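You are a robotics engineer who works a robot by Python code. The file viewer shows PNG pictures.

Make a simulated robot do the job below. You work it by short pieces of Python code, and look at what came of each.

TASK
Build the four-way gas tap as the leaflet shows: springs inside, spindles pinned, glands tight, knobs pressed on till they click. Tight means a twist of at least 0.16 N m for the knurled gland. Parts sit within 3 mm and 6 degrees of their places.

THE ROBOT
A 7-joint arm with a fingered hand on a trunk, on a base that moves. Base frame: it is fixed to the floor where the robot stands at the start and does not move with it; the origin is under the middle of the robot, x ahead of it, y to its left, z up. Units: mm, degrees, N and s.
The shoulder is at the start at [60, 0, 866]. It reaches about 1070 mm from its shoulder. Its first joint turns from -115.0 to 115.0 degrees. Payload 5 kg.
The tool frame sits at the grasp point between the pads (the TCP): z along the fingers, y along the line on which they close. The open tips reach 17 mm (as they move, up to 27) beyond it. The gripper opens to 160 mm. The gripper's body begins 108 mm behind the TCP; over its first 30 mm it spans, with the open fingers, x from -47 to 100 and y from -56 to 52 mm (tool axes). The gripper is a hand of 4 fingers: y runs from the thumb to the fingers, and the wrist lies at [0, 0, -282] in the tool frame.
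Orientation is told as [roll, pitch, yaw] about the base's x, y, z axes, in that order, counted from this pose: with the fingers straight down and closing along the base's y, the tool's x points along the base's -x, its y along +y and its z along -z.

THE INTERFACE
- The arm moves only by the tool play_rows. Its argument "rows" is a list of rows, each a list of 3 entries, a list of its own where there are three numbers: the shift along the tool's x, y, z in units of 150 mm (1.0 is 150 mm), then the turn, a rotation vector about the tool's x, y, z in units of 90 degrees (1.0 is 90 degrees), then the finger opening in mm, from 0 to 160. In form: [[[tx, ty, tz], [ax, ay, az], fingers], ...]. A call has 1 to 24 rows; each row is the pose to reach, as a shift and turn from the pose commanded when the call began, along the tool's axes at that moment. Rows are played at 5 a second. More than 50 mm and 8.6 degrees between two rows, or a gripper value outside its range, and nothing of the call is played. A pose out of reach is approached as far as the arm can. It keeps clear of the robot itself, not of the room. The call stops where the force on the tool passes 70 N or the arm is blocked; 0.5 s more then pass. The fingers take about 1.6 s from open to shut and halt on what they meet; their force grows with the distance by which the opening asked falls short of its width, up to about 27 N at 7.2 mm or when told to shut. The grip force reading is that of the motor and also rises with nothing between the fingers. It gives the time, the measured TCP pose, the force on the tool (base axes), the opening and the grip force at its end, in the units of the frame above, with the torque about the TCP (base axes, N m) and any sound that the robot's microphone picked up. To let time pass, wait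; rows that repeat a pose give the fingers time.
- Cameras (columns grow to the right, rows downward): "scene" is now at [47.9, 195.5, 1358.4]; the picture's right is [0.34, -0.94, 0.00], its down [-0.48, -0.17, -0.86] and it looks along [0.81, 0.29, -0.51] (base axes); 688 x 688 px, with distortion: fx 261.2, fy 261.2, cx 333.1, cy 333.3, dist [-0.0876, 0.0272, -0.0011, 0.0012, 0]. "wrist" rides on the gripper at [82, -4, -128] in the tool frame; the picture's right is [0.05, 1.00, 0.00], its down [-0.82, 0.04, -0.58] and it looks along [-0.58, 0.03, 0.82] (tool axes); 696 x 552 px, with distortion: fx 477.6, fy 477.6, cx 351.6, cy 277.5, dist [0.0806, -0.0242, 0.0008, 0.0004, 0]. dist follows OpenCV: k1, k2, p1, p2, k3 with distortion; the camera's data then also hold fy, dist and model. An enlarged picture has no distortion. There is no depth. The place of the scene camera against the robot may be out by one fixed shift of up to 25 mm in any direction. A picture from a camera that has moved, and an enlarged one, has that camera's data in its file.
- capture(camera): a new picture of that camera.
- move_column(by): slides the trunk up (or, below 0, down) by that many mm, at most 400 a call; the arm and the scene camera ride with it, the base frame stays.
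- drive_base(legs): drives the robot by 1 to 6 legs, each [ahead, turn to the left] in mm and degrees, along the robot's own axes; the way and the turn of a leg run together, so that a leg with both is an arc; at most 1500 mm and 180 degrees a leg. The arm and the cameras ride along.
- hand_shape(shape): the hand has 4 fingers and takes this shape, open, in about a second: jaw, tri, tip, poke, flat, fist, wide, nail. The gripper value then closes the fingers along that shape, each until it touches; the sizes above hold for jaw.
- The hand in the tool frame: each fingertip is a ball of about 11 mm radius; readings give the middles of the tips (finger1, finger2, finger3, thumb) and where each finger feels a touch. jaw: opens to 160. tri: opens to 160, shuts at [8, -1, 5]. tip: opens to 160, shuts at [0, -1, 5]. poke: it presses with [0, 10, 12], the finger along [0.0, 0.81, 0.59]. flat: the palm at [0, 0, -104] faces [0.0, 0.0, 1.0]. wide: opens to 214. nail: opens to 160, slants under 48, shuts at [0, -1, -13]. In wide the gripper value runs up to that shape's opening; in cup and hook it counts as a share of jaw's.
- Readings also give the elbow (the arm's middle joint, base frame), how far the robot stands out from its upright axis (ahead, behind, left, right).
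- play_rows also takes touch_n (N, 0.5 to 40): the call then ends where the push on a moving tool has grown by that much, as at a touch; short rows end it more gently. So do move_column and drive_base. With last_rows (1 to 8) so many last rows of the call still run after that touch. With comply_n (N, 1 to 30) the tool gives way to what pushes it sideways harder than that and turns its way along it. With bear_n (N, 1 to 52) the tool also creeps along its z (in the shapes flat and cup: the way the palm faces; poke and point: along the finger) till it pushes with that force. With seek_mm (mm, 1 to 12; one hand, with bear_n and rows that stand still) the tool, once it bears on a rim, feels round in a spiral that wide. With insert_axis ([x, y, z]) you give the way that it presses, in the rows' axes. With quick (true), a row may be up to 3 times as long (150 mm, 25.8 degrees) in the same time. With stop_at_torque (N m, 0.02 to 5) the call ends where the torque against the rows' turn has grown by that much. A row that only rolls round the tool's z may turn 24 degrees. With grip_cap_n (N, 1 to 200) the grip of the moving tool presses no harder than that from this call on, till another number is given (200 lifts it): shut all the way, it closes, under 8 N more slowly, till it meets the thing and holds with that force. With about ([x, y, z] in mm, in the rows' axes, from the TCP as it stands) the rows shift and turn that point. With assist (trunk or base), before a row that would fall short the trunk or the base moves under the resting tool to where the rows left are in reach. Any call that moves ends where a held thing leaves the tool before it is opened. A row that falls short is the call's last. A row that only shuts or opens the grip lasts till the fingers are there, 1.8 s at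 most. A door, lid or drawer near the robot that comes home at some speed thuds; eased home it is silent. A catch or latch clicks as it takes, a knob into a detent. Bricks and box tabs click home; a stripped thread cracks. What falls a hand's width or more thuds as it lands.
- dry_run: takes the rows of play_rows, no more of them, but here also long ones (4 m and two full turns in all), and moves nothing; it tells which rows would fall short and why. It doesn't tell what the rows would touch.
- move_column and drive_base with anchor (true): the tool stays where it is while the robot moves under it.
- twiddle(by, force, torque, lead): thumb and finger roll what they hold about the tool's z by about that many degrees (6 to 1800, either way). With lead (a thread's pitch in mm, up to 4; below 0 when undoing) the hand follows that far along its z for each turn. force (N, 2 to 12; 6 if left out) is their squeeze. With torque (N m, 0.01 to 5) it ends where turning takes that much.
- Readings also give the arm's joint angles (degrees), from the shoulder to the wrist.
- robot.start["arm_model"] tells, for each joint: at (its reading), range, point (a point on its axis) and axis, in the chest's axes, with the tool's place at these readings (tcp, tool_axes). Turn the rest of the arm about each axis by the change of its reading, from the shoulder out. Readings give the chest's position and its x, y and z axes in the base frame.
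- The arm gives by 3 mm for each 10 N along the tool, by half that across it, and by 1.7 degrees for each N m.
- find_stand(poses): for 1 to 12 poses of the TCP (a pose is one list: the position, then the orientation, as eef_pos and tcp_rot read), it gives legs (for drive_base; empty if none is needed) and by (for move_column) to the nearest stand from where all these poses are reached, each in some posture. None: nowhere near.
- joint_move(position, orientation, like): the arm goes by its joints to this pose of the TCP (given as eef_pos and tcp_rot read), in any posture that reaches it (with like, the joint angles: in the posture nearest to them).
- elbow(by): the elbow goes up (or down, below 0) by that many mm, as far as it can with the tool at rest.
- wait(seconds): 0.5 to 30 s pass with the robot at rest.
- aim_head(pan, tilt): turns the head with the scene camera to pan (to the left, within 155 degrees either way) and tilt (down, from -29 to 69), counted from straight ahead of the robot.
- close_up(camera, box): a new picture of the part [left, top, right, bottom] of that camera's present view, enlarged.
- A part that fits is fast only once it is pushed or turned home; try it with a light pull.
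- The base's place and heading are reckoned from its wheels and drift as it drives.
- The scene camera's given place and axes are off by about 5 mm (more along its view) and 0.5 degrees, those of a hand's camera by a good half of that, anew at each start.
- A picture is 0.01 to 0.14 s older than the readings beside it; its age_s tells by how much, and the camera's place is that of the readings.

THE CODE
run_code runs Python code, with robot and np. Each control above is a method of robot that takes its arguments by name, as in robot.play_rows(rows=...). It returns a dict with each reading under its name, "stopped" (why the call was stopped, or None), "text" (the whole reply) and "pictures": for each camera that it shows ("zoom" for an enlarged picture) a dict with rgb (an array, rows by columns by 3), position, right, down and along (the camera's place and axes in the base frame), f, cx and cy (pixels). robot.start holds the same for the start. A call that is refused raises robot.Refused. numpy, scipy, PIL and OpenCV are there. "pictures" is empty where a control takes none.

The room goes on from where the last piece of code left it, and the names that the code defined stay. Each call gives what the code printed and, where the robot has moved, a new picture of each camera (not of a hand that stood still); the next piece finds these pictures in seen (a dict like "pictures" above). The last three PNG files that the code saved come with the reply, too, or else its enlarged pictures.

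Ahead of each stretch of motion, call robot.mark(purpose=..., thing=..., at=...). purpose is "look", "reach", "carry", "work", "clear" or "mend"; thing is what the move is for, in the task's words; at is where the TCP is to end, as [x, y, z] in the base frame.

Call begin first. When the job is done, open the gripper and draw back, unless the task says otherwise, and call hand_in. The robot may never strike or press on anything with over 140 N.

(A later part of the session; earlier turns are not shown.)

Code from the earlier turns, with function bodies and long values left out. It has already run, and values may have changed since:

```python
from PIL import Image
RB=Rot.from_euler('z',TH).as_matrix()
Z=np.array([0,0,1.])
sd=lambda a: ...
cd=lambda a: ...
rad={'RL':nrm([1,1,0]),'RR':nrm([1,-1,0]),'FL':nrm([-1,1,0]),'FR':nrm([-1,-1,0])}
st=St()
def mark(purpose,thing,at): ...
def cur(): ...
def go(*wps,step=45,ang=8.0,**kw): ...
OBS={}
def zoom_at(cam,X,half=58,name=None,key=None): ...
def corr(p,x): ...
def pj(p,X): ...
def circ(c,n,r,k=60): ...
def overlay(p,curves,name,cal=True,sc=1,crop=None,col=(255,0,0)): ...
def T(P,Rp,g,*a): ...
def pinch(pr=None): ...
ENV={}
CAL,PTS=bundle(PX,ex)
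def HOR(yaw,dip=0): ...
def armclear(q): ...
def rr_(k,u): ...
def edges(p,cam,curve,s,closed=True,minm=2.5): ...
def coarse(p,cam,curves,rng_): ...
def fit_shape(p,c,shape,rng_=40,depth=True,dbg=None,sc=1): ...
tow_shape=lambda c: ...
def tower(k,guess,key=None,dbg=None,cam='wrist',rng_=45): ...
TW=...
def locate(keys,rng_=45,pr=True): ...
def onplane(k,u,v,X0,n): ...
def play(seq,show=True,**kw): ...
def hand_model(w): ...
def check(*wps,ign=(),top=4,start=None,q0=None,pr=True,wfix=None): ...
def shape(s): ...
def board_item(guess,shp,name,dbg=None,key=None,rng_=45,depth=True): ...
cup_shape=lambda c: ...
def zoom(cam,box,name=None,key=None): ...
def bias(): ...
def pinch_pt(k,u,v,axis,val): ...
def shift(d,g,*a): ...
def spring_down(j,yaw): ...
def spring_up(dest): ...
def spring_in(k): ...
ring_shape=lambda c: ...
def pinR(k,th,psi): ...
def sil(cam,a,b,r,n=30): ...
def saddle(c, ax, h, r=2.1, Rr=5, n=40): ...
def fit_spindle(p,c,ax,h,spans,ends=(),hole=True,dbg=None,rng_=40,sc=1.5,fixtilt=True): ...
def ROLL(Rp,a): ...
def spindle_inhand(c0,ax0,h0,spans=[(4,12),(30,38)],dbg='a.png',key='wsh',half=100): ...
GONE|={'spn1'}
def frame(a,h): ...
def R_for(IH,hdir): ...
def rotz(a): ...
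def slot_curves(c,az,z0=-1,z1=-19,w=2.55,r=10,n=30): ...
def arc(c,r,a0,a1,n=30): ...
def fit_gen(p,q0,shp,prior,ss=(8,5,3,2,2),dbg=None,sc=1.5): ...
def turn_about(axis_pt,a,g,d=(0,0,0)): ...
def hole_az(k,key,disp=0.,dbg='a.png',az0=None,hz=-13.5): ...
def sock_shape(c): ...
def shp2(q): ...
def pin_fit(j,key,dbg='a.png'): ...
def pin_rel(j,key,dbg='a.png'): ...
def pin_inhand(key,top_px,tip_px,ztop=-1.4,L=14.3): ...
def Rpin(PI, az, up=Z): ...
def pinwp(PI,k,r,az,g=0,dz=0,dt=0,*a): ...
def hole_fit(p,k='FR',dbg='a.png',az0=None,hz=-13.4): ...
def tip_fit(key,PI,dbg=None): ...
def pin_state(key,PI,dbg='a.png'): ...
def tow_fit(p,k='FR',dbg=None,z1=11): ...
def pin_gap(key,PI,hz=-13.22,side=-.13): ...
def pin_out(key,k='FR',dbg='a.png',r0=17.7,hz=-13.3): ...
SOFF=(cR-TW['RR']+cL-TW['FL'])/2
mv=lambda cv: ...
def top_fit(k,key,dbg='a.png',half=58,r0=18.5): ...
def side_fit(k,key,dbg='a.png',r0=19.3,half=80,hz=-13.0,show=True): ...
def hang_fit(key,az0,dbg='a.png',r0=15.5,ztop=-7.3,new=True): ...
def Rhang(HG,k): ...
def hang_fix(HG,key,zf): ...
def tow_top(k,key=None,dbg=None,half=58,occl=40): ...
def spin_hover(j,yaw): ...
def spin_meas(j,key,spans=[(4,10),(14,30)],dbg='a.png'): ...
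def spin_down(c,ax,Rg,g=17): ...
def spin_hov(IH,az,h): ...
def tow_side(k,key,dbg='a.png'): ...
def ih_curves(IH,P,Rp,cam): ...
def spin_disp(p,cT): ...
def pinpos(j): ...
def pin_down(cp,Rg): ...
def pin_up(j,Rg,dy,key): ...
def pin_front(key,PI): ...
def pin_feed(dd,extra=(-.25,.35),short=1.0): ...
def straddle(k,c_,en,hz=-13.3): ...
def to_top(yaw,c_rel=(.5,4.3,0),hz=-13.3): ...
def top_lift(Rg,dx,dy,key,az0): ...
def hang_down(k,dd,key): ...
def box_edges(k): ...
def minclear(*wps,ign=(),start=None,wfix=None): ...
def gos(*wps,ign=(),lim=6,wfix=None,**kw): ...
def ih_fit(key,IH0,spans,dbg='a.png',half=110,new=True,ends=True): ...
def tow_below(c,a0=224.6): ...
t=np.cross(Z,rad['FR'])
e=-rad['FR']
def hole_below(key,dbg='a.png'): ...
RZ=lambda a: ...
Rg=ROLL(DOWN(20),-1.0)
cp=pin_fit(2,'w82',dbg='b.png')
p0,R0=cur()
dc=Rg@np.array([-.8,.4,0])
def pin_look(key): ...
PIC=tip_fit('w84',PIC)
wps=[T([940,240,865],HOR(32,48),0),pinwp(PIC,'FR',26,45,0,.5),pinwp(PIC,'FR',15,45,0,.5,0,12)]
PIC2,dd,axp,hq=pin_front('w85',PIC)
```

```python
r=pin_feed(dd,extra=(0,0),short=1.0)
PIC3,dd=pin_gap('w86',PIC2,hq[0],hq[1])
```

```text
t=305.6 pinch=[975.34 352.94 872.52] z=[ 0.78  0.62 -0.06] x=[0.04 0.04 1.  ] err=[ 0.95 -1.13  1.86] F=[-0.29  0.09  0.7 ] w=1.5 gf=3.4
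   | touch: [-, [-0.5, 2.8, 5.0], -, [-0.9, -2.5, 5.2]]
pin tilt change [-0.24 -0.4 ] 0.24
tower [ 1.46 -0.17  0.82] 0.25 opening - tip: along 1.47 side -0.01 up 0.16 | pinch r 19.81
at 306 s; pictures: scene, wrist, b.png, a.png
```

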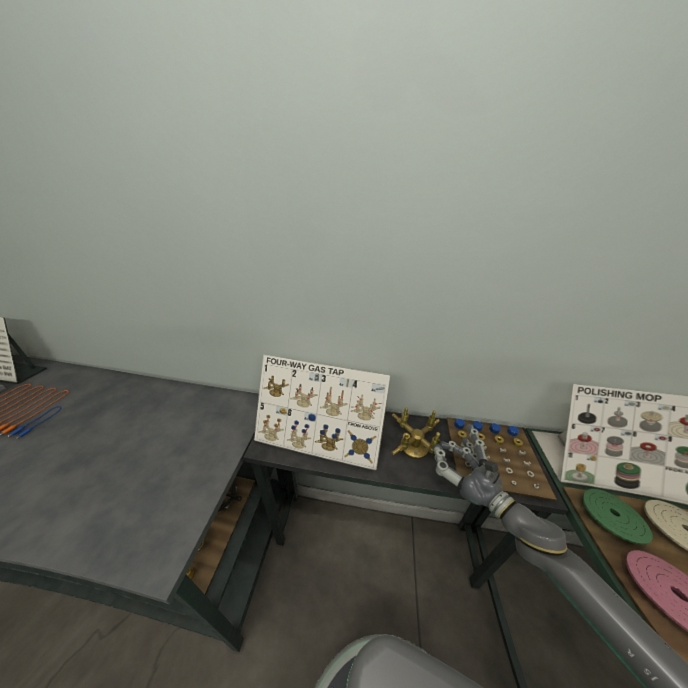

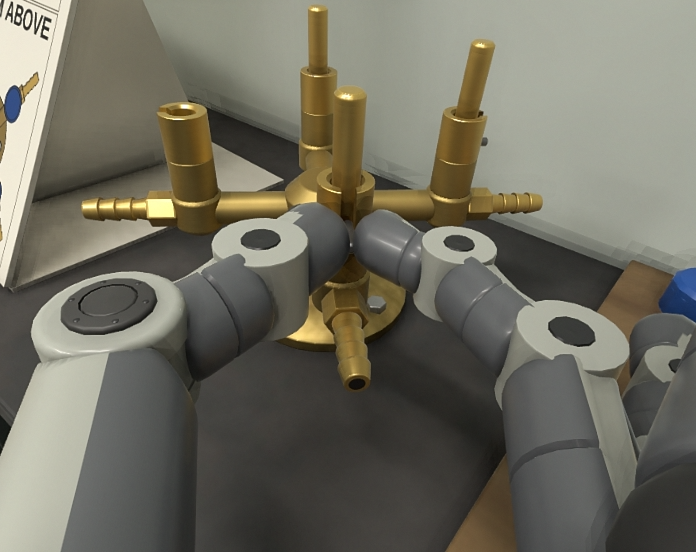

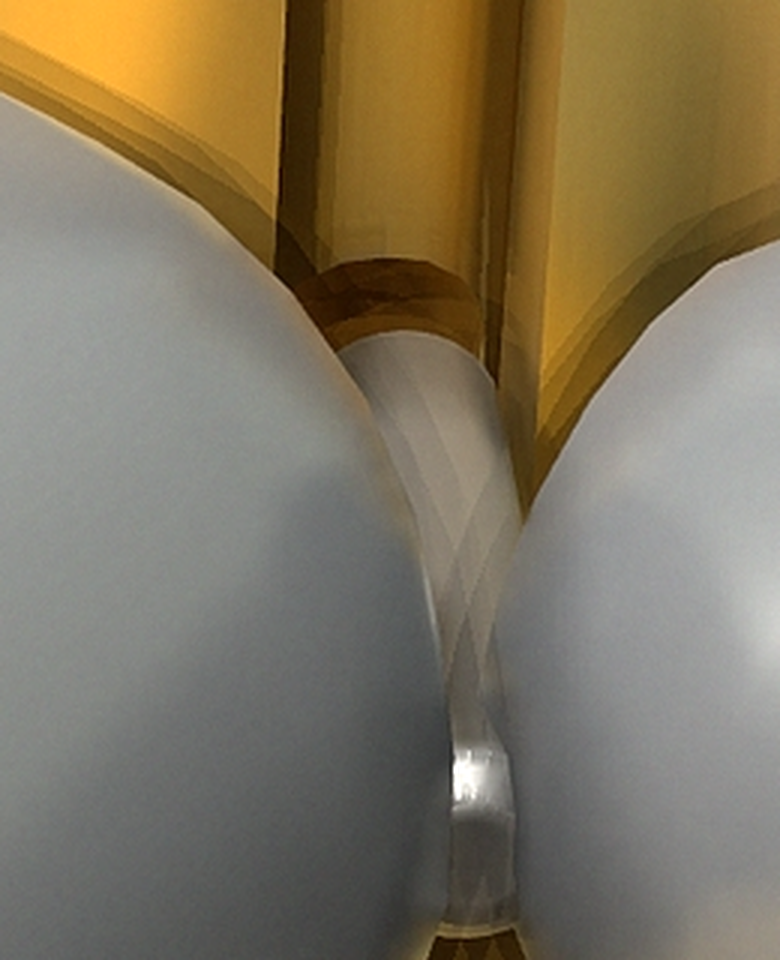

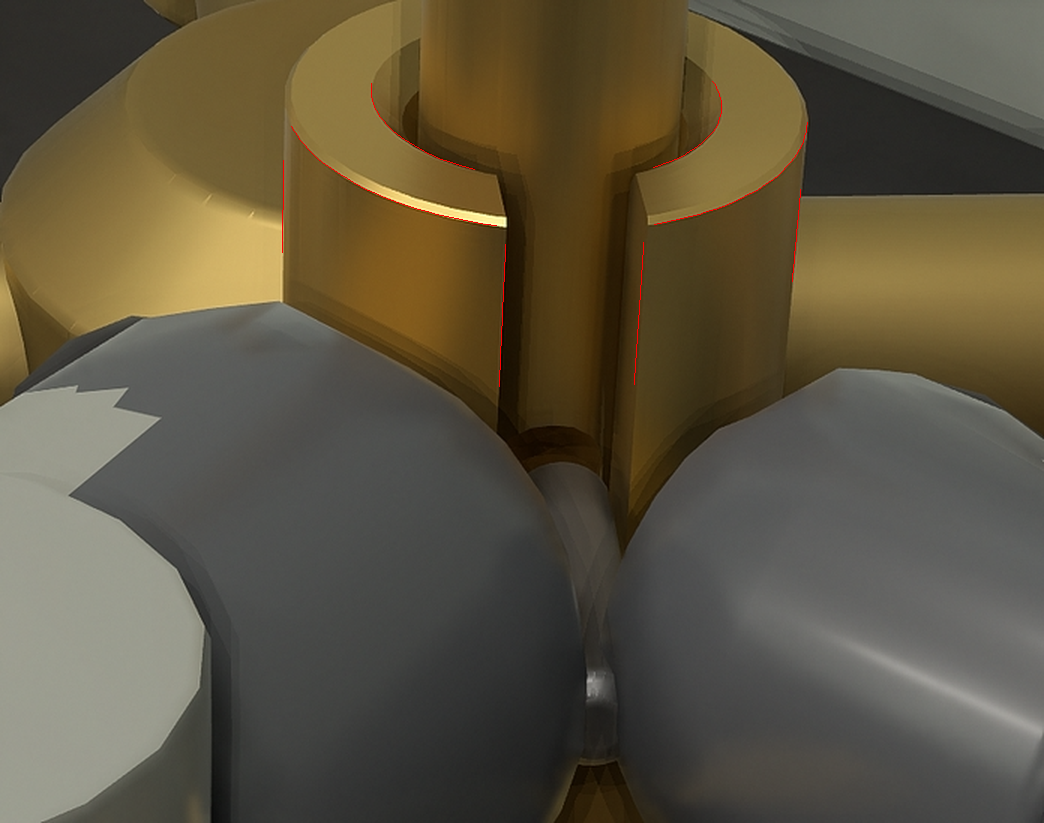

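```python
ee=np.array([cd(45.3),sd(45.3),0]);dc=Z*.1
mark('work','pin into the spindle',cur()[0]+dc+ee*5)
r=go(shift(dc+ee*6.5,0,1),touch_n=4,grip_cap_n=8)
PIC4,dd=pin_gap('w87',PIC3,hq[0],hq[1])
```

```text
t=307.3 pinch=[975.86 354.47 870.19] z=[ 0.78  0.62 -0.06] x=[0.04 0.04 1.  ] err=[-3.1  -4.22 -0.57] F=[-1.59 -2.01  0.1 ] w=0.3 gf=7.7
   | touch: [-, [-0.9, 1.7, 5.7], -, [-1.3, -2.2, 4.9]]
   | stopped in row 6: the force on the tool changed by as much as was asked; the commanded pose now lies on the row's line, as far along as the tool got
pin tilt change [ 1.67 -1.15] 0.68
tower [ 0.22 -0.2  -1.07] 0.25 opening - tip: along -0.88 side 0.15 up 0.17 | pinch r 17.46
at 307 s; pictures: scene, wrist, b.png, a.png
```

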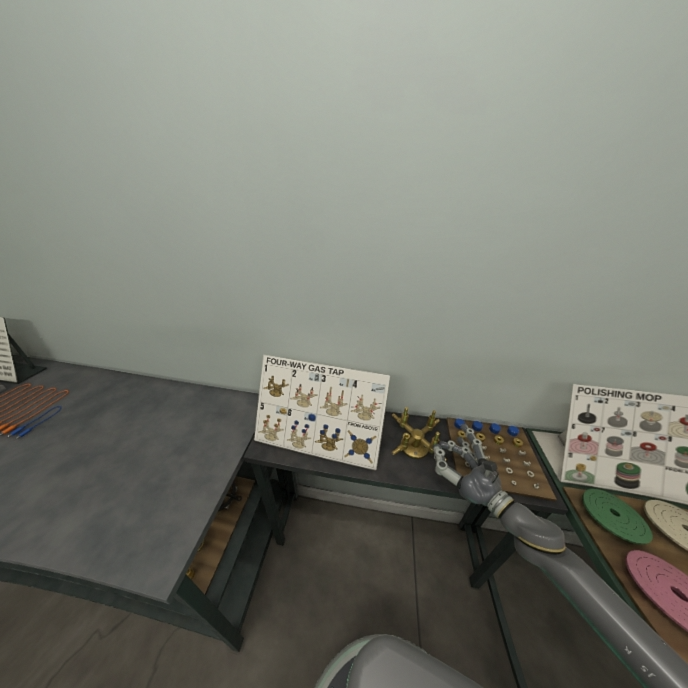

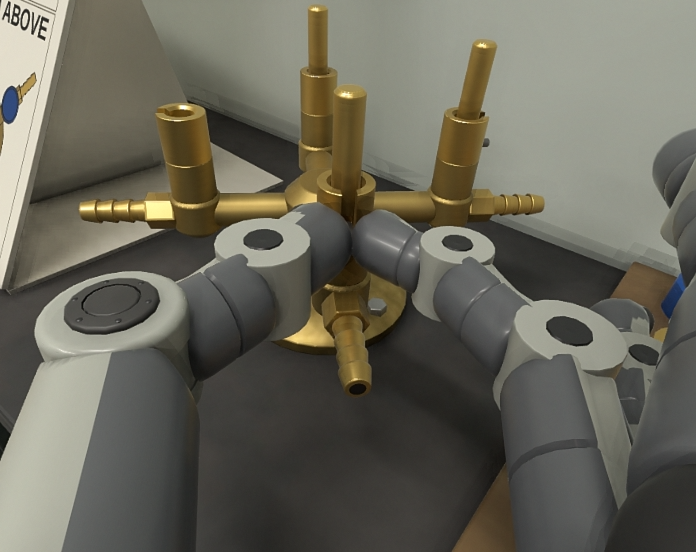

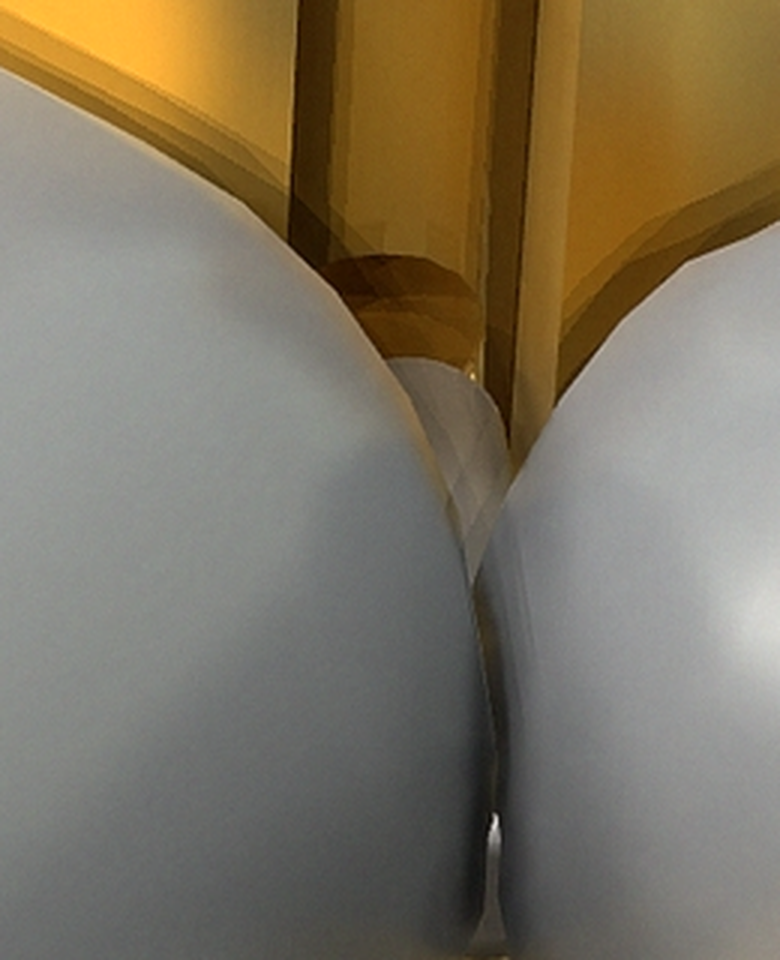

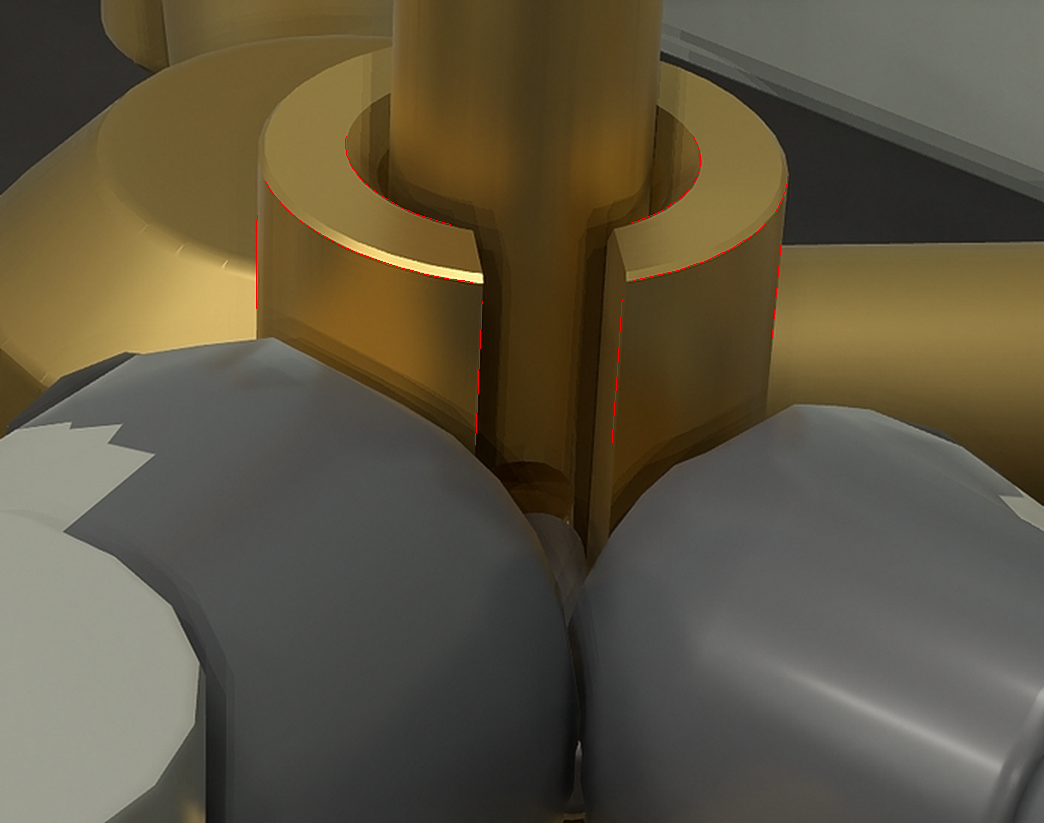

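```python
mark('mend','pin',cur()[0]-ee*2.5)
r=play([shift(-ee*2.5,0)])
def pin_look2(key):
    P,Rp=pinch();pz=zoom_at('wrist',P+Rp[:,2]*10+Rp[:,0]*4,58,None,key)
    u,v=pj(corr(pz,CAL),P+Rp[:,2]*6);u=int(u);v=int(v)
    Image.fromarray(np.clip(pz['rgb']*2.5,0,255).astype(np.uint8)).crop((u-80,v-150,u+80,v+160)).resize((640,1240),Image.LANCZOS).save('b.png');print('crop origin',u-80,v-150,'scale 4')
pin_look2('w88')
ps=zoom_at('scene',TW['FR'],58,None,'s88');u,v=pj(corr(ps,CAL),TW['FR']);overlay(ps,[circ(TW['FR']+SOFF,Z,10)],'a.png',sc=12,crop=(int(u-25),int(v-15),int(u+55),int(v+55)))
```

```text
t=308.0 pinch=[976.31 354.73 870.91] z=[ 0.78  0.62 -0.06] x=[0.04 0.04 1.  ] err=[2.36 1.09 0.22] F=[-0.69 -0.51 -0.4 ] w=0.6 gf=3.3
   | touch: [-, [-0.8, 2.2, 5.1], -, [-0.8, -2.0, 5.3]]
crop origin 255 199 scale 4
at 308 s; pictures: scene, wrist, b.png, a.png
```

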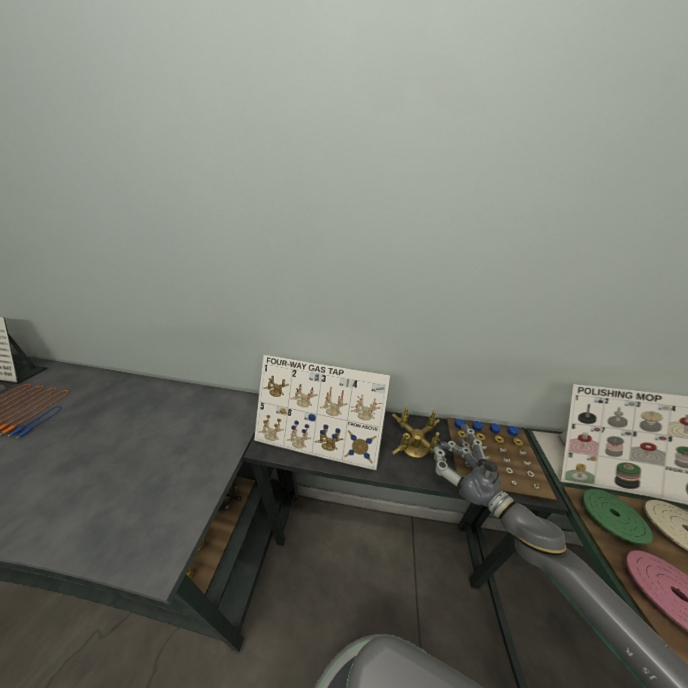

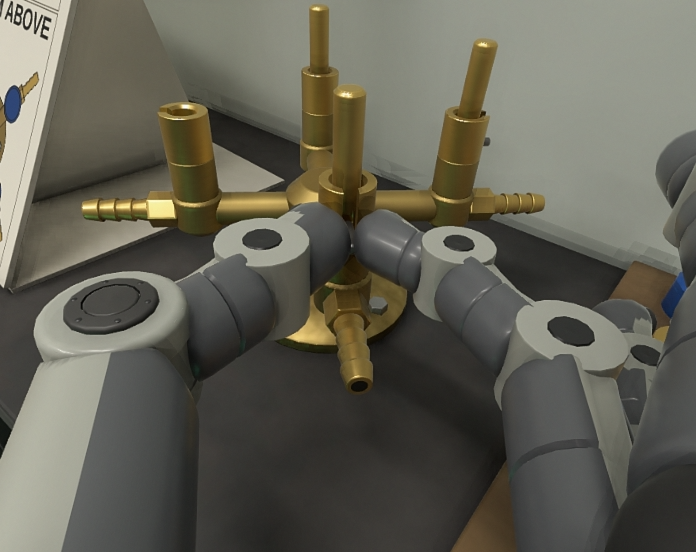

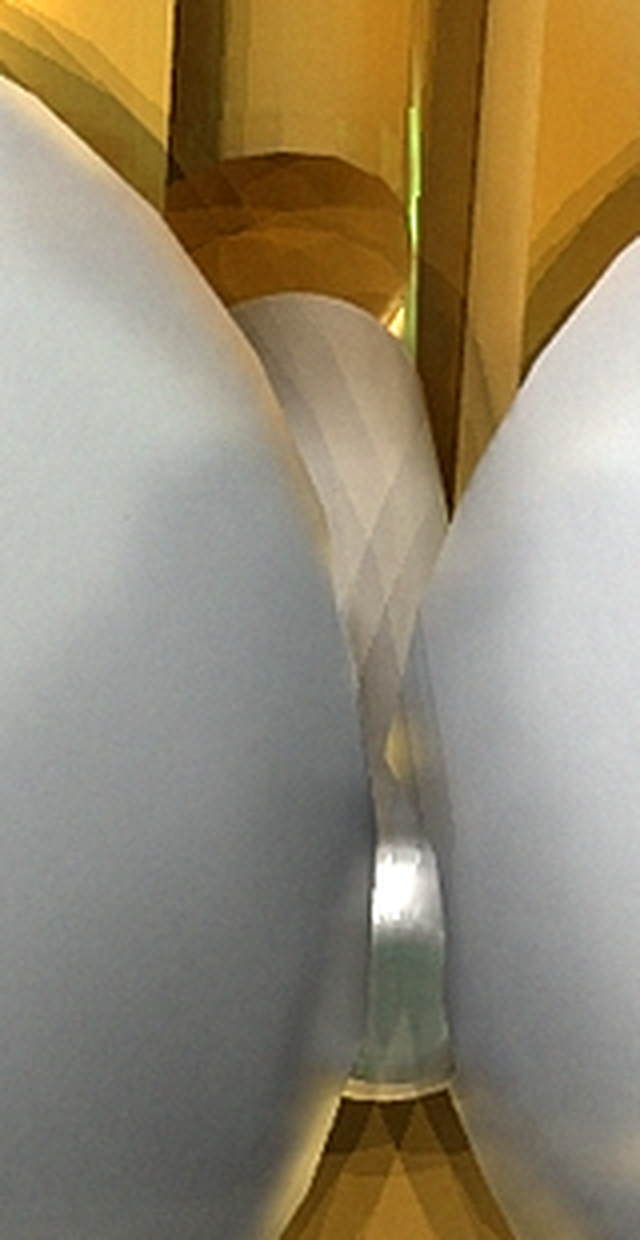

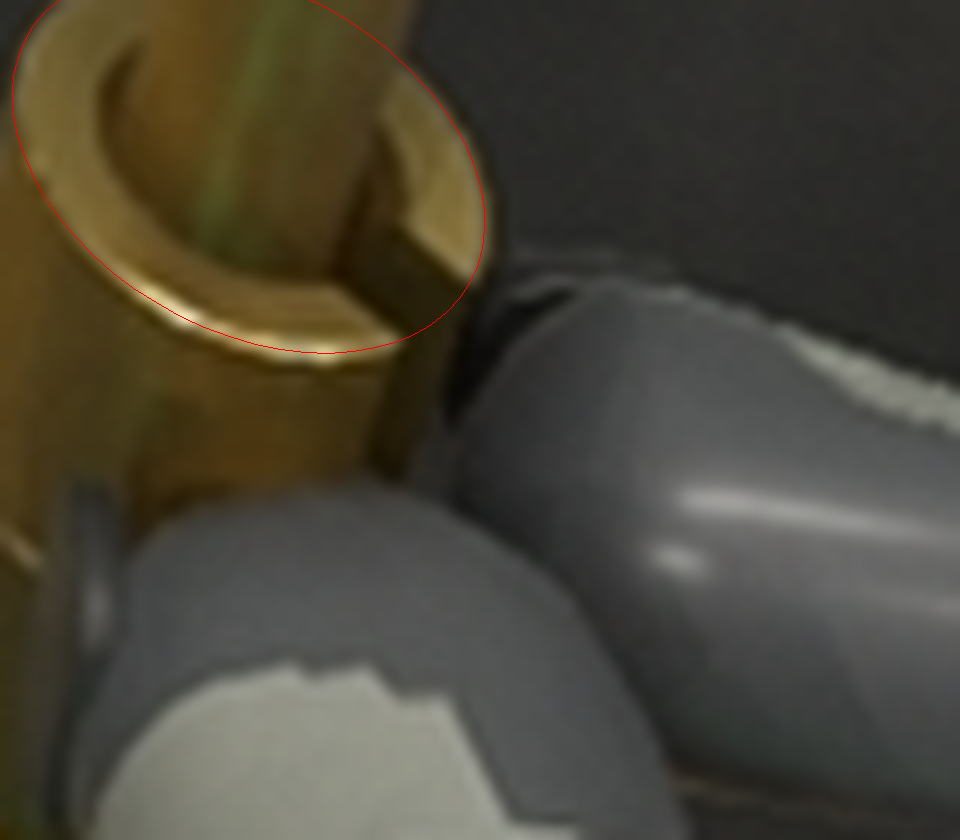

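```python
for zt in(-1.7,-2.7): pin_inhand('w88',(357,441),(330.5,301.9),zt)
PIC5=pin_inhand('w88',(357,441),(330.5,301.9),-2.1);PIC5=tip_fit('w88',PIC5,'c.png')
p=OBS['w88'];cam=corr(p,CAL)
pz=zoom_at('wrist',TW['FR']-[0,0,9],58,None,'w89');c_,e_=tow_fit(pz,z1=7);P,Rp=pinch();tip=P+Rp@PIC5[0]
shp2=lambda q:[saddle(c_+t*q[1]+Z*q[0],Z,rad['FR'],n=60)[i] for i in (slice(0,12),slice(50,60))]
q2,e2=fit_gen(pz,[-13.5,0.1],shp2,[.05,.3],ss=(8,5,3,2),dbg='a.png',sc=1.5);print(q2,e2)
op=c_+Z*q2[0]+t*q2[1]+rad['FR']*5;dd=op-tip;ax=Rp@PIC5[1]
print('along',dd@e,'side',dd@t,'up',dd[2],'dir',np.degrees(ax@t),np.degrees(ax[2]),'pinch r',(P-c_)@rad['FR'])
```

```text
top ring [-1.25  1.08 -1.7 ] tip ring [-0.57 -0.18 12.53] tilt x,y deg [ 2.72 -5.03]
top ring [-0.63  1.02 -2.7 ] tip ring [-0.02 -0.22 11.53] tilt x,y deg [ 2.45 -4.98]
top ring [-1.    1.06 -2.1 ] tip ring [-0.35 -0.19 12.13] tilt x,y deg [ 2.61 -5.01]
pin tilt change [ 0.19 -1.15] 0.24
[-12.99  -0.26] 0.2402562845042563
along 0.47634346135526584 side -0.020593415160626856 up 1.4430513746658562 dir 0.10718678991578066 -0.44064799097608115 pinch r 18.42000926224212
at 308 s; pictures: c.png, a.png
```

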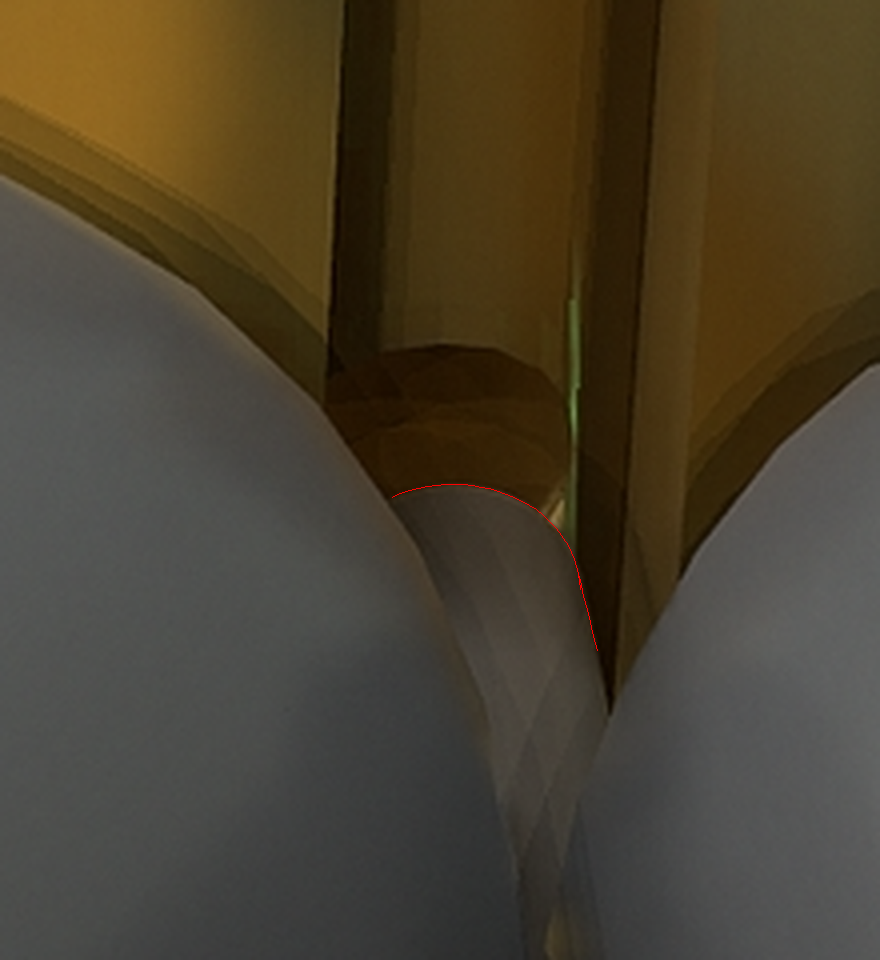

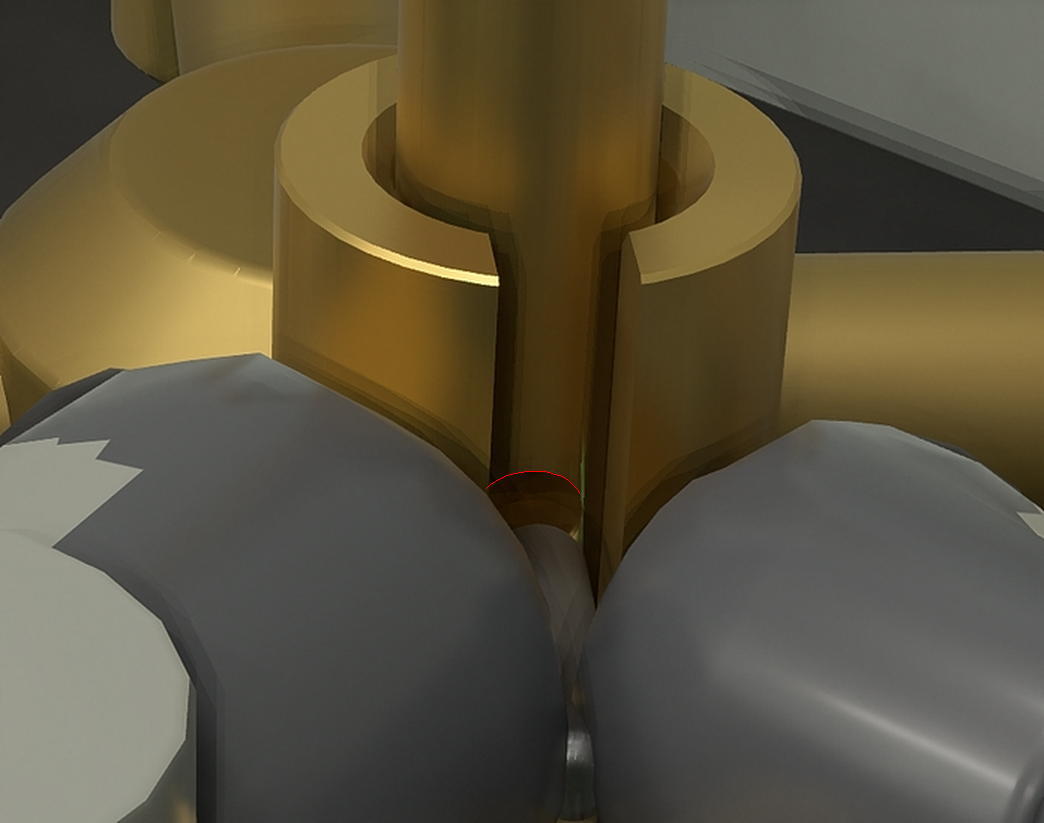

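```python
r=go(shift(Z*1.15,0),shift(Z*1.15+ee*1.0,0,1),touch_n=2)
pin_look2('w90')
def pin_gap2(key,PI,dbg='a.png'):
    pz=zoom_at('wrist',TW['FR']-[0,0,9],58,None,key);c_,e_=tow_fit(pz,z1=7);PIn=tip_fit(key,PI,'c.png');P,Rp=pinch();tip=P+Rp@PIn[0]
    shp2=lambda q:[saddle(c_+t*q[1]+Z*q[0]-rad['FR']*.4,Z,rad['FR'],n=60)[i] for i in (slice(0,10),slice(52,60))]
    q2,e2=fit_gen(pz,[-13.4,0],shp2,[.05,.3],ss=(8,5,3,2),dbg=dbg,sc=1.5)
    op=c_+Z*q2[0]+t*q2[1]+rad['FR']*4.6;dd=op-tip
    print('hole',q2,'along',dd@e,'side',dd@t,'up',dd[2],'pinch r',(P-c_)@rad['FR']);return PIn,dd
PIC6,dd=pin_gap2('w91',PIC5)
```

```text
t=308.6 pinch=[975.32 354.56 871.79] z=[ 0.78  0.63 -0.06] x=[0.04 0.04 1.  ] err=[ 0.67  0.2  -0.04] F=[-0.47 -0.16 -0.6 ] w=0.7 gf=3.9
   | touch: [-, [-1.1, 2.1, 5.0], -, [-1.1, -2.5, 5.7]]
crop origin 255 199 scale 4
pin tilt change [-0.01  0.54] 0.25
hole [-13.23  -0.22] along 1.2203460599061755 side -0.2773039227213142 up 0.20979326765370843 pinch r 18.761525539436
at 309 s; pictures: scene, wrist, b.png, c.png, a.png
```

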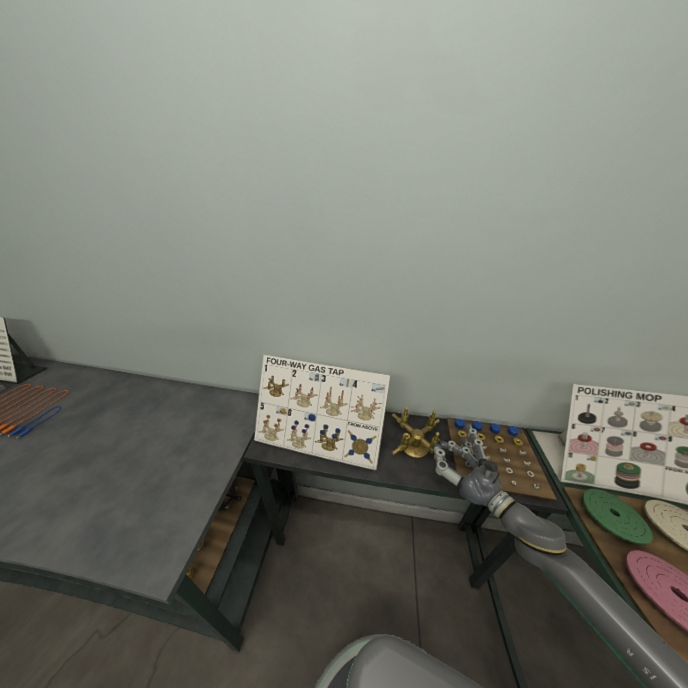

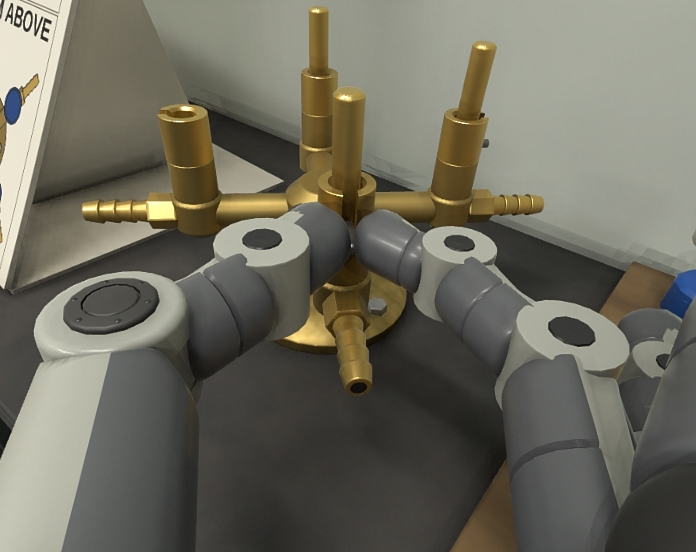

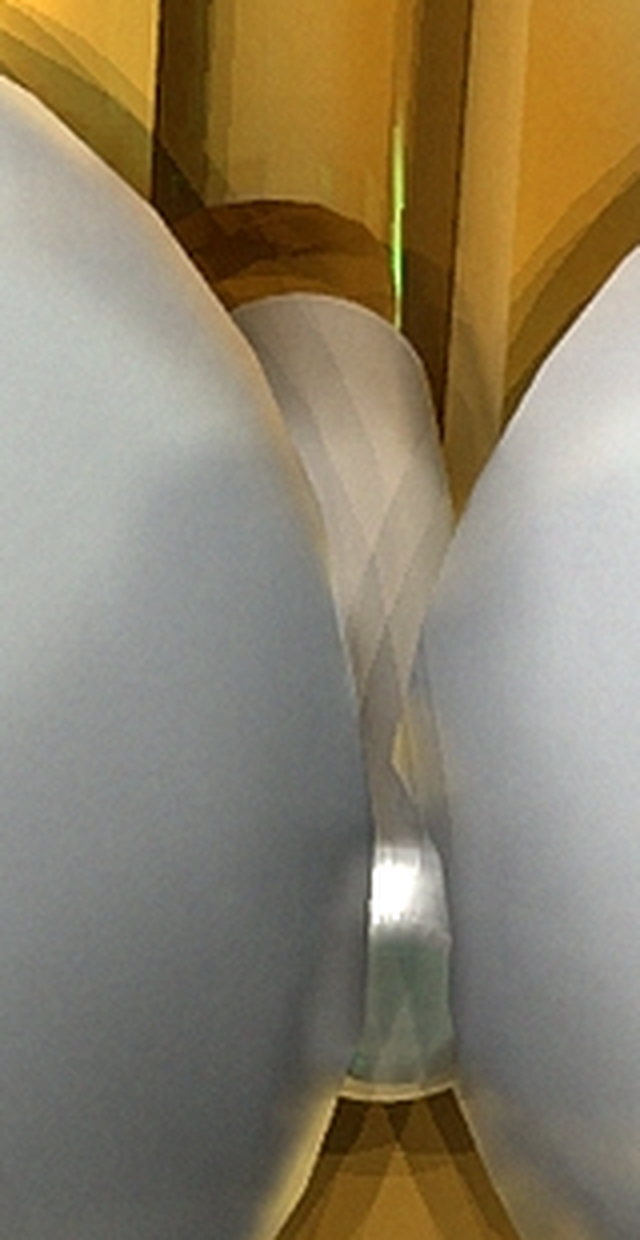

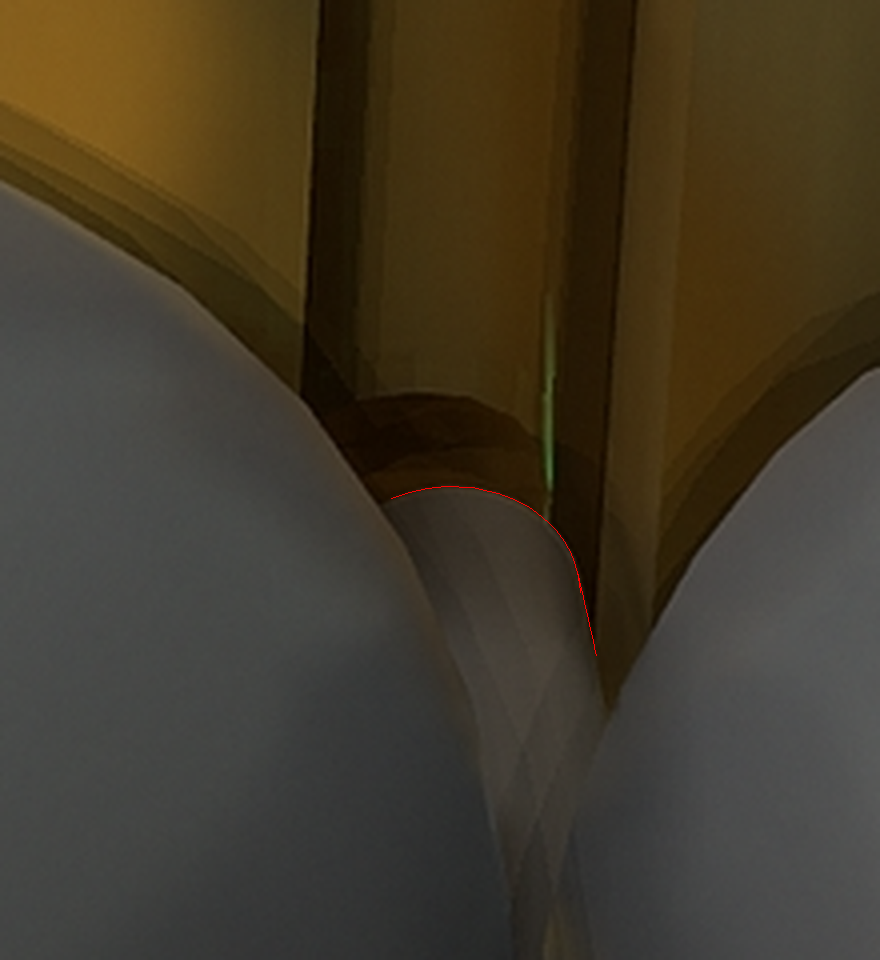

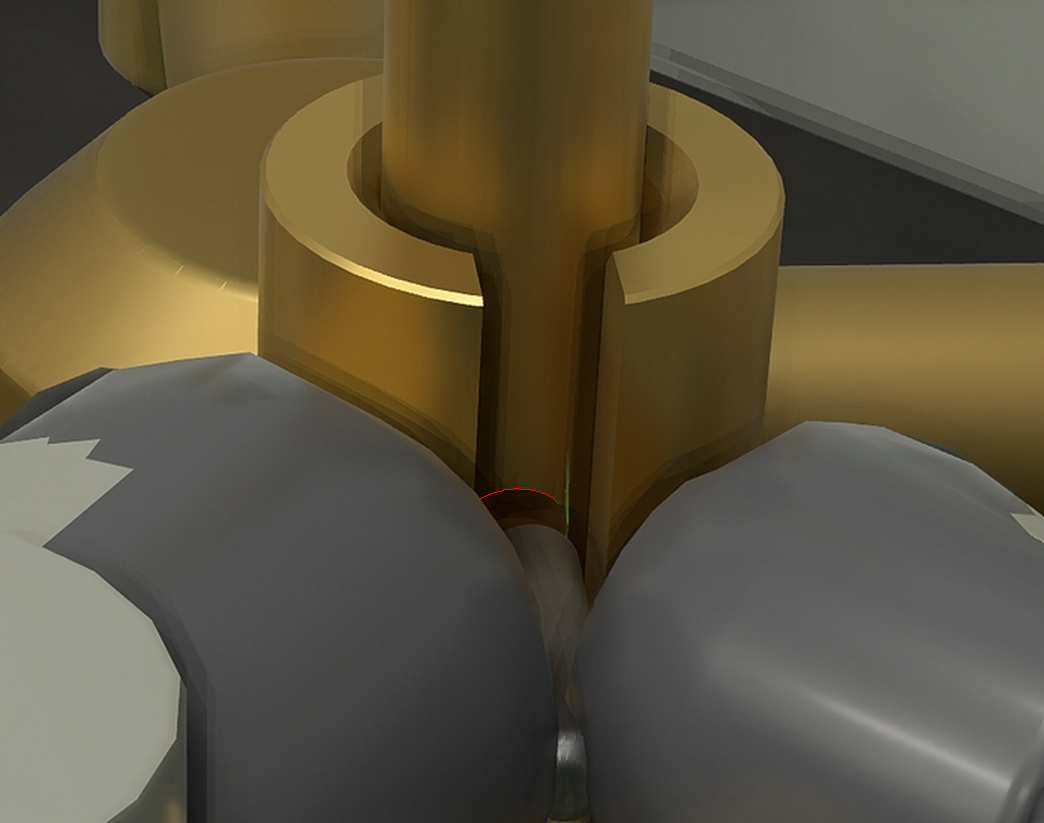

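```python
dc=Z*.45-t*.3
mark('work','pin into the spindle',cur()[0]+dc+ee*5)
r=go(shift(dc+ee*.5,0),shift(dc+ee*6,0,1),touch_n=3.5)
pin_look2('w92');pz=zoom_at('wrist',TW['FR']-[0,0,9],58,None,'w93');c_,e_=tow_fit(pz,z1=7);print('pinch r',(pinch()[0]-c_)@rad['FR'])
```

```text
t=310.4 pinch=[977.78 356.76 873.16] z=[ 0.78  0.62 -0.06] x=[0.04 0.04 1.  ] err=[-0.88 -2.07  0.87] F=[-0.85 -0.67 -0.8 ] w=1.2 gf=6.6
   | touch: [-, [-0.6, 2.1, 6.0], -, [-1.9, -3.1, 6.4]]
   | stopped in row 6: the force on the tool changed by as much as was asked; the commanded pose now lies on the row's line, as far along as the tool got
crop origin 255 199 scale 4
pinch r 16.279353067546918
at 310 s; pictures: scene, wrist, b.png
```

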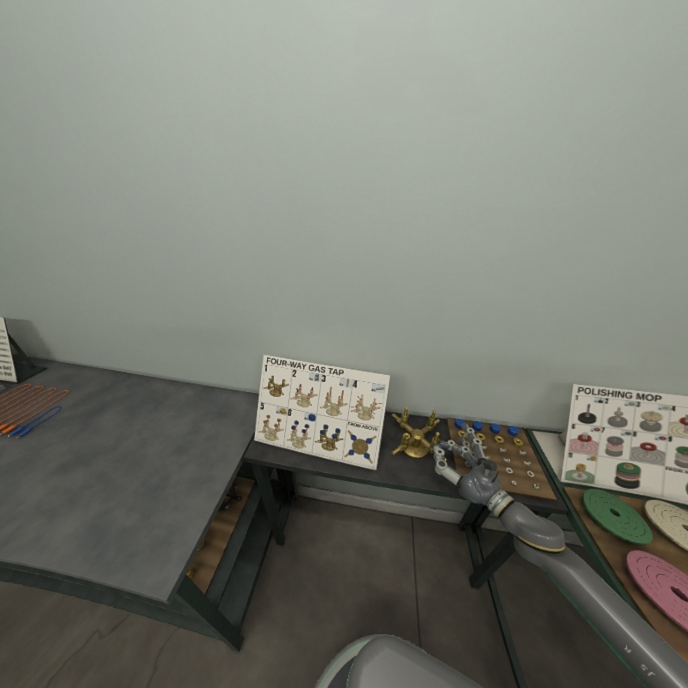

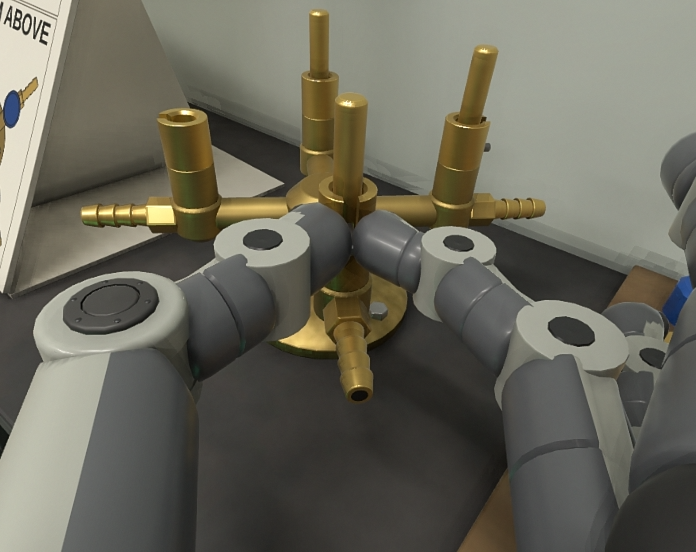

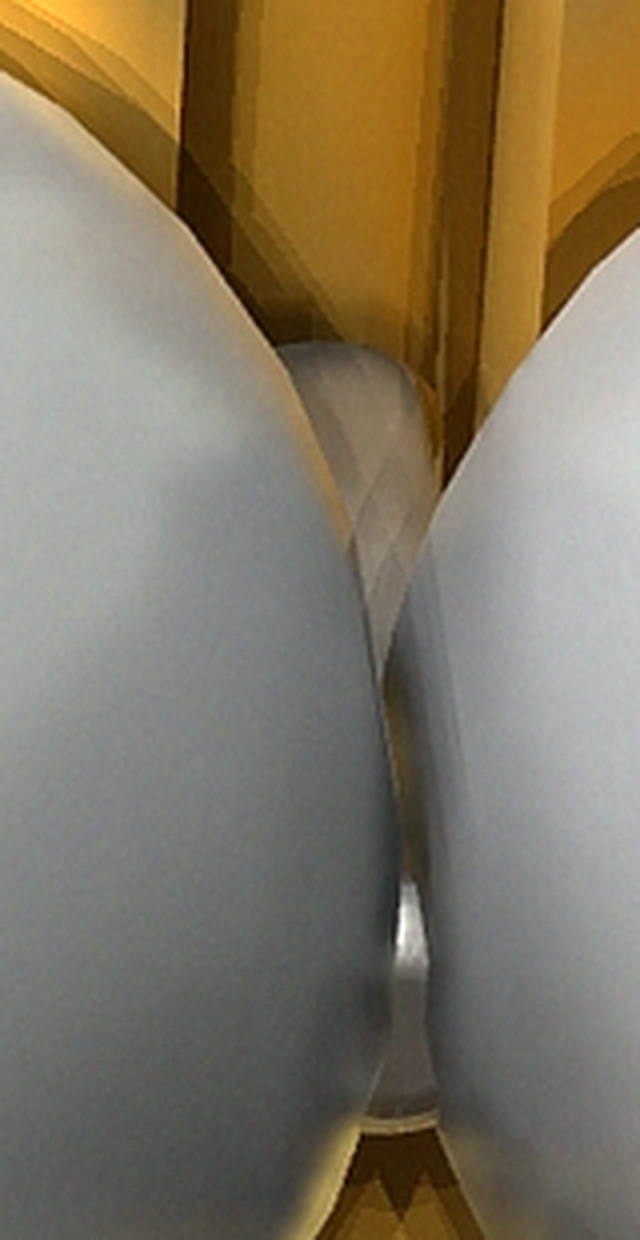

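```python
w=shift(ee*2.6,0);r=play([shift(ee*1.3,0),w,w,w])
pin_look2('w94')
```

```text
t=311.7 pinch=[978.53 356.65 872.94] z=[ 0.78  0.62 -0.06] x=[0.04 0.04 1.  ] err=[-0.18 -2.22  0.65] F=[-4.25 -2.41  0.9 ] w=1.2 gf=8.0
   | mean force: [-3.0, -3.02, 0.1]
   | touch: [-, [0.0, 2.7, 7.1], -, [-1.1, -4.4, 7.5]]
crop origin 255 199 scale 4
at 312 s; pictures: scene, wrist, b.png
```

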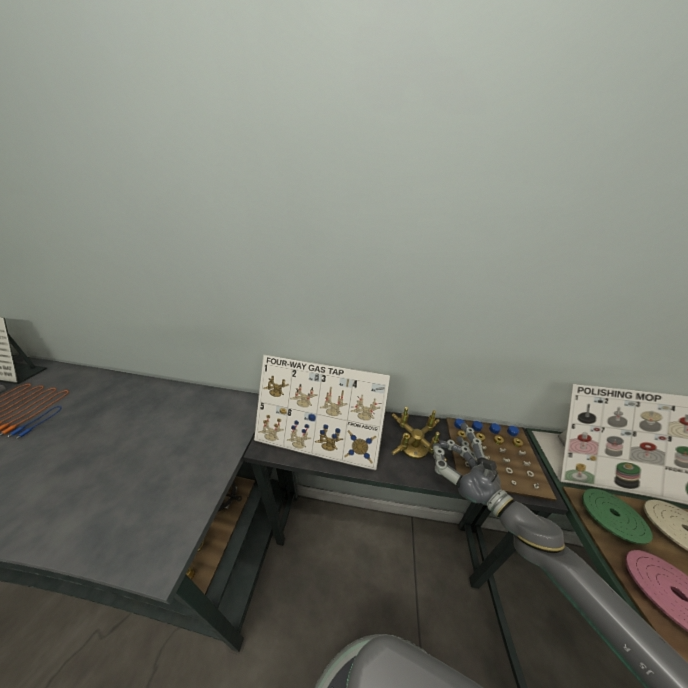

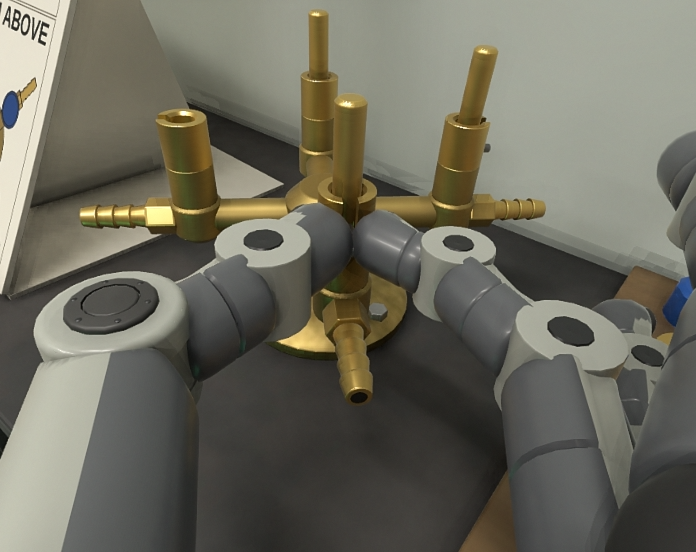

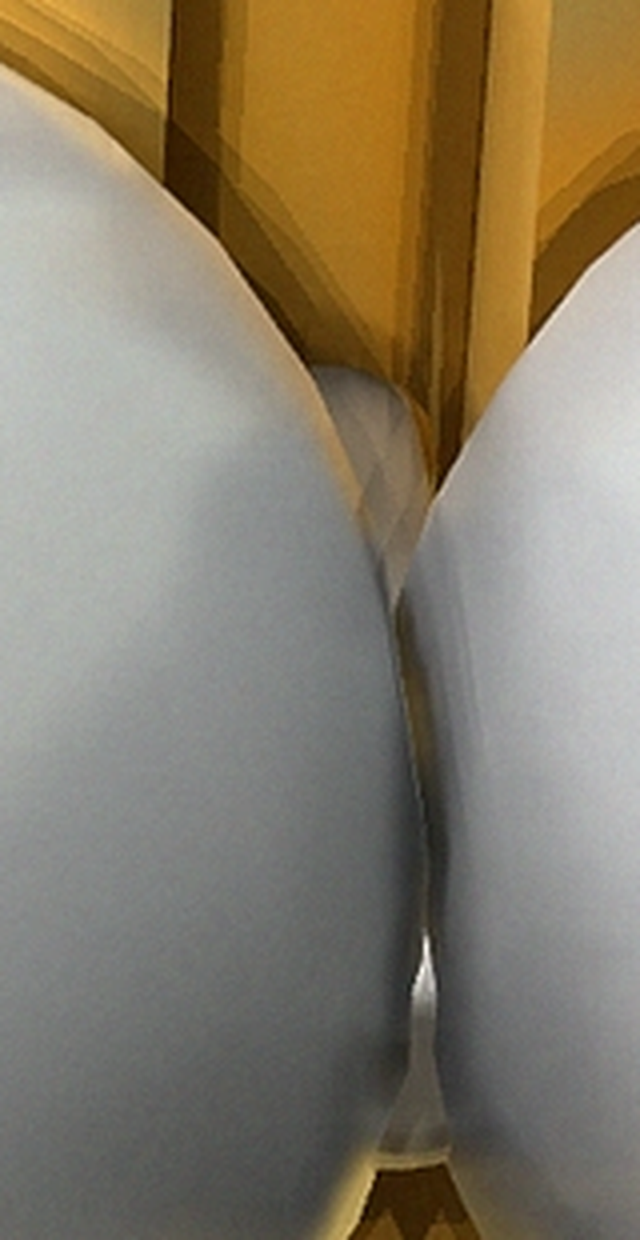

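```python
w=shift(-ee*3.6,0);r=play([shift(-ee*2,0),w,w,w,w])
print('mean force along the pin',(RB.T@np.array(st.r['mean force']))@ee)
pin_look2('w95');pz=zoom_at('wrist',TW['FR']-[0,0,9],58,None,'w96');c_,e_=tow_fit(pz,z1=7);print('pinch r',(pinch()[0]-c_)@rad['FR'])
```

```text
t=312.8 pinch=[976.87 356.13 872.34] z=[ 0.78  0.62 -0.06] x=[0.04 0.04 1.  ] err=[ 0.7  -0.18  0.05] F=[ 0.63  0.32 -0.3 ] w=1.4 gf=3.5
   | mean force: [0.18, -0.1, -0.03]
   | touch: [-, [-0.8, 2.1, 6.2], -, [-2.5, -2.7, 4.8]]
mean force along the pin -0.008100624521115046
crop origin 255 199 scale 4
pinch r 16.66258403586612
at 313 s; pictures: scene, wrist, b.png
```

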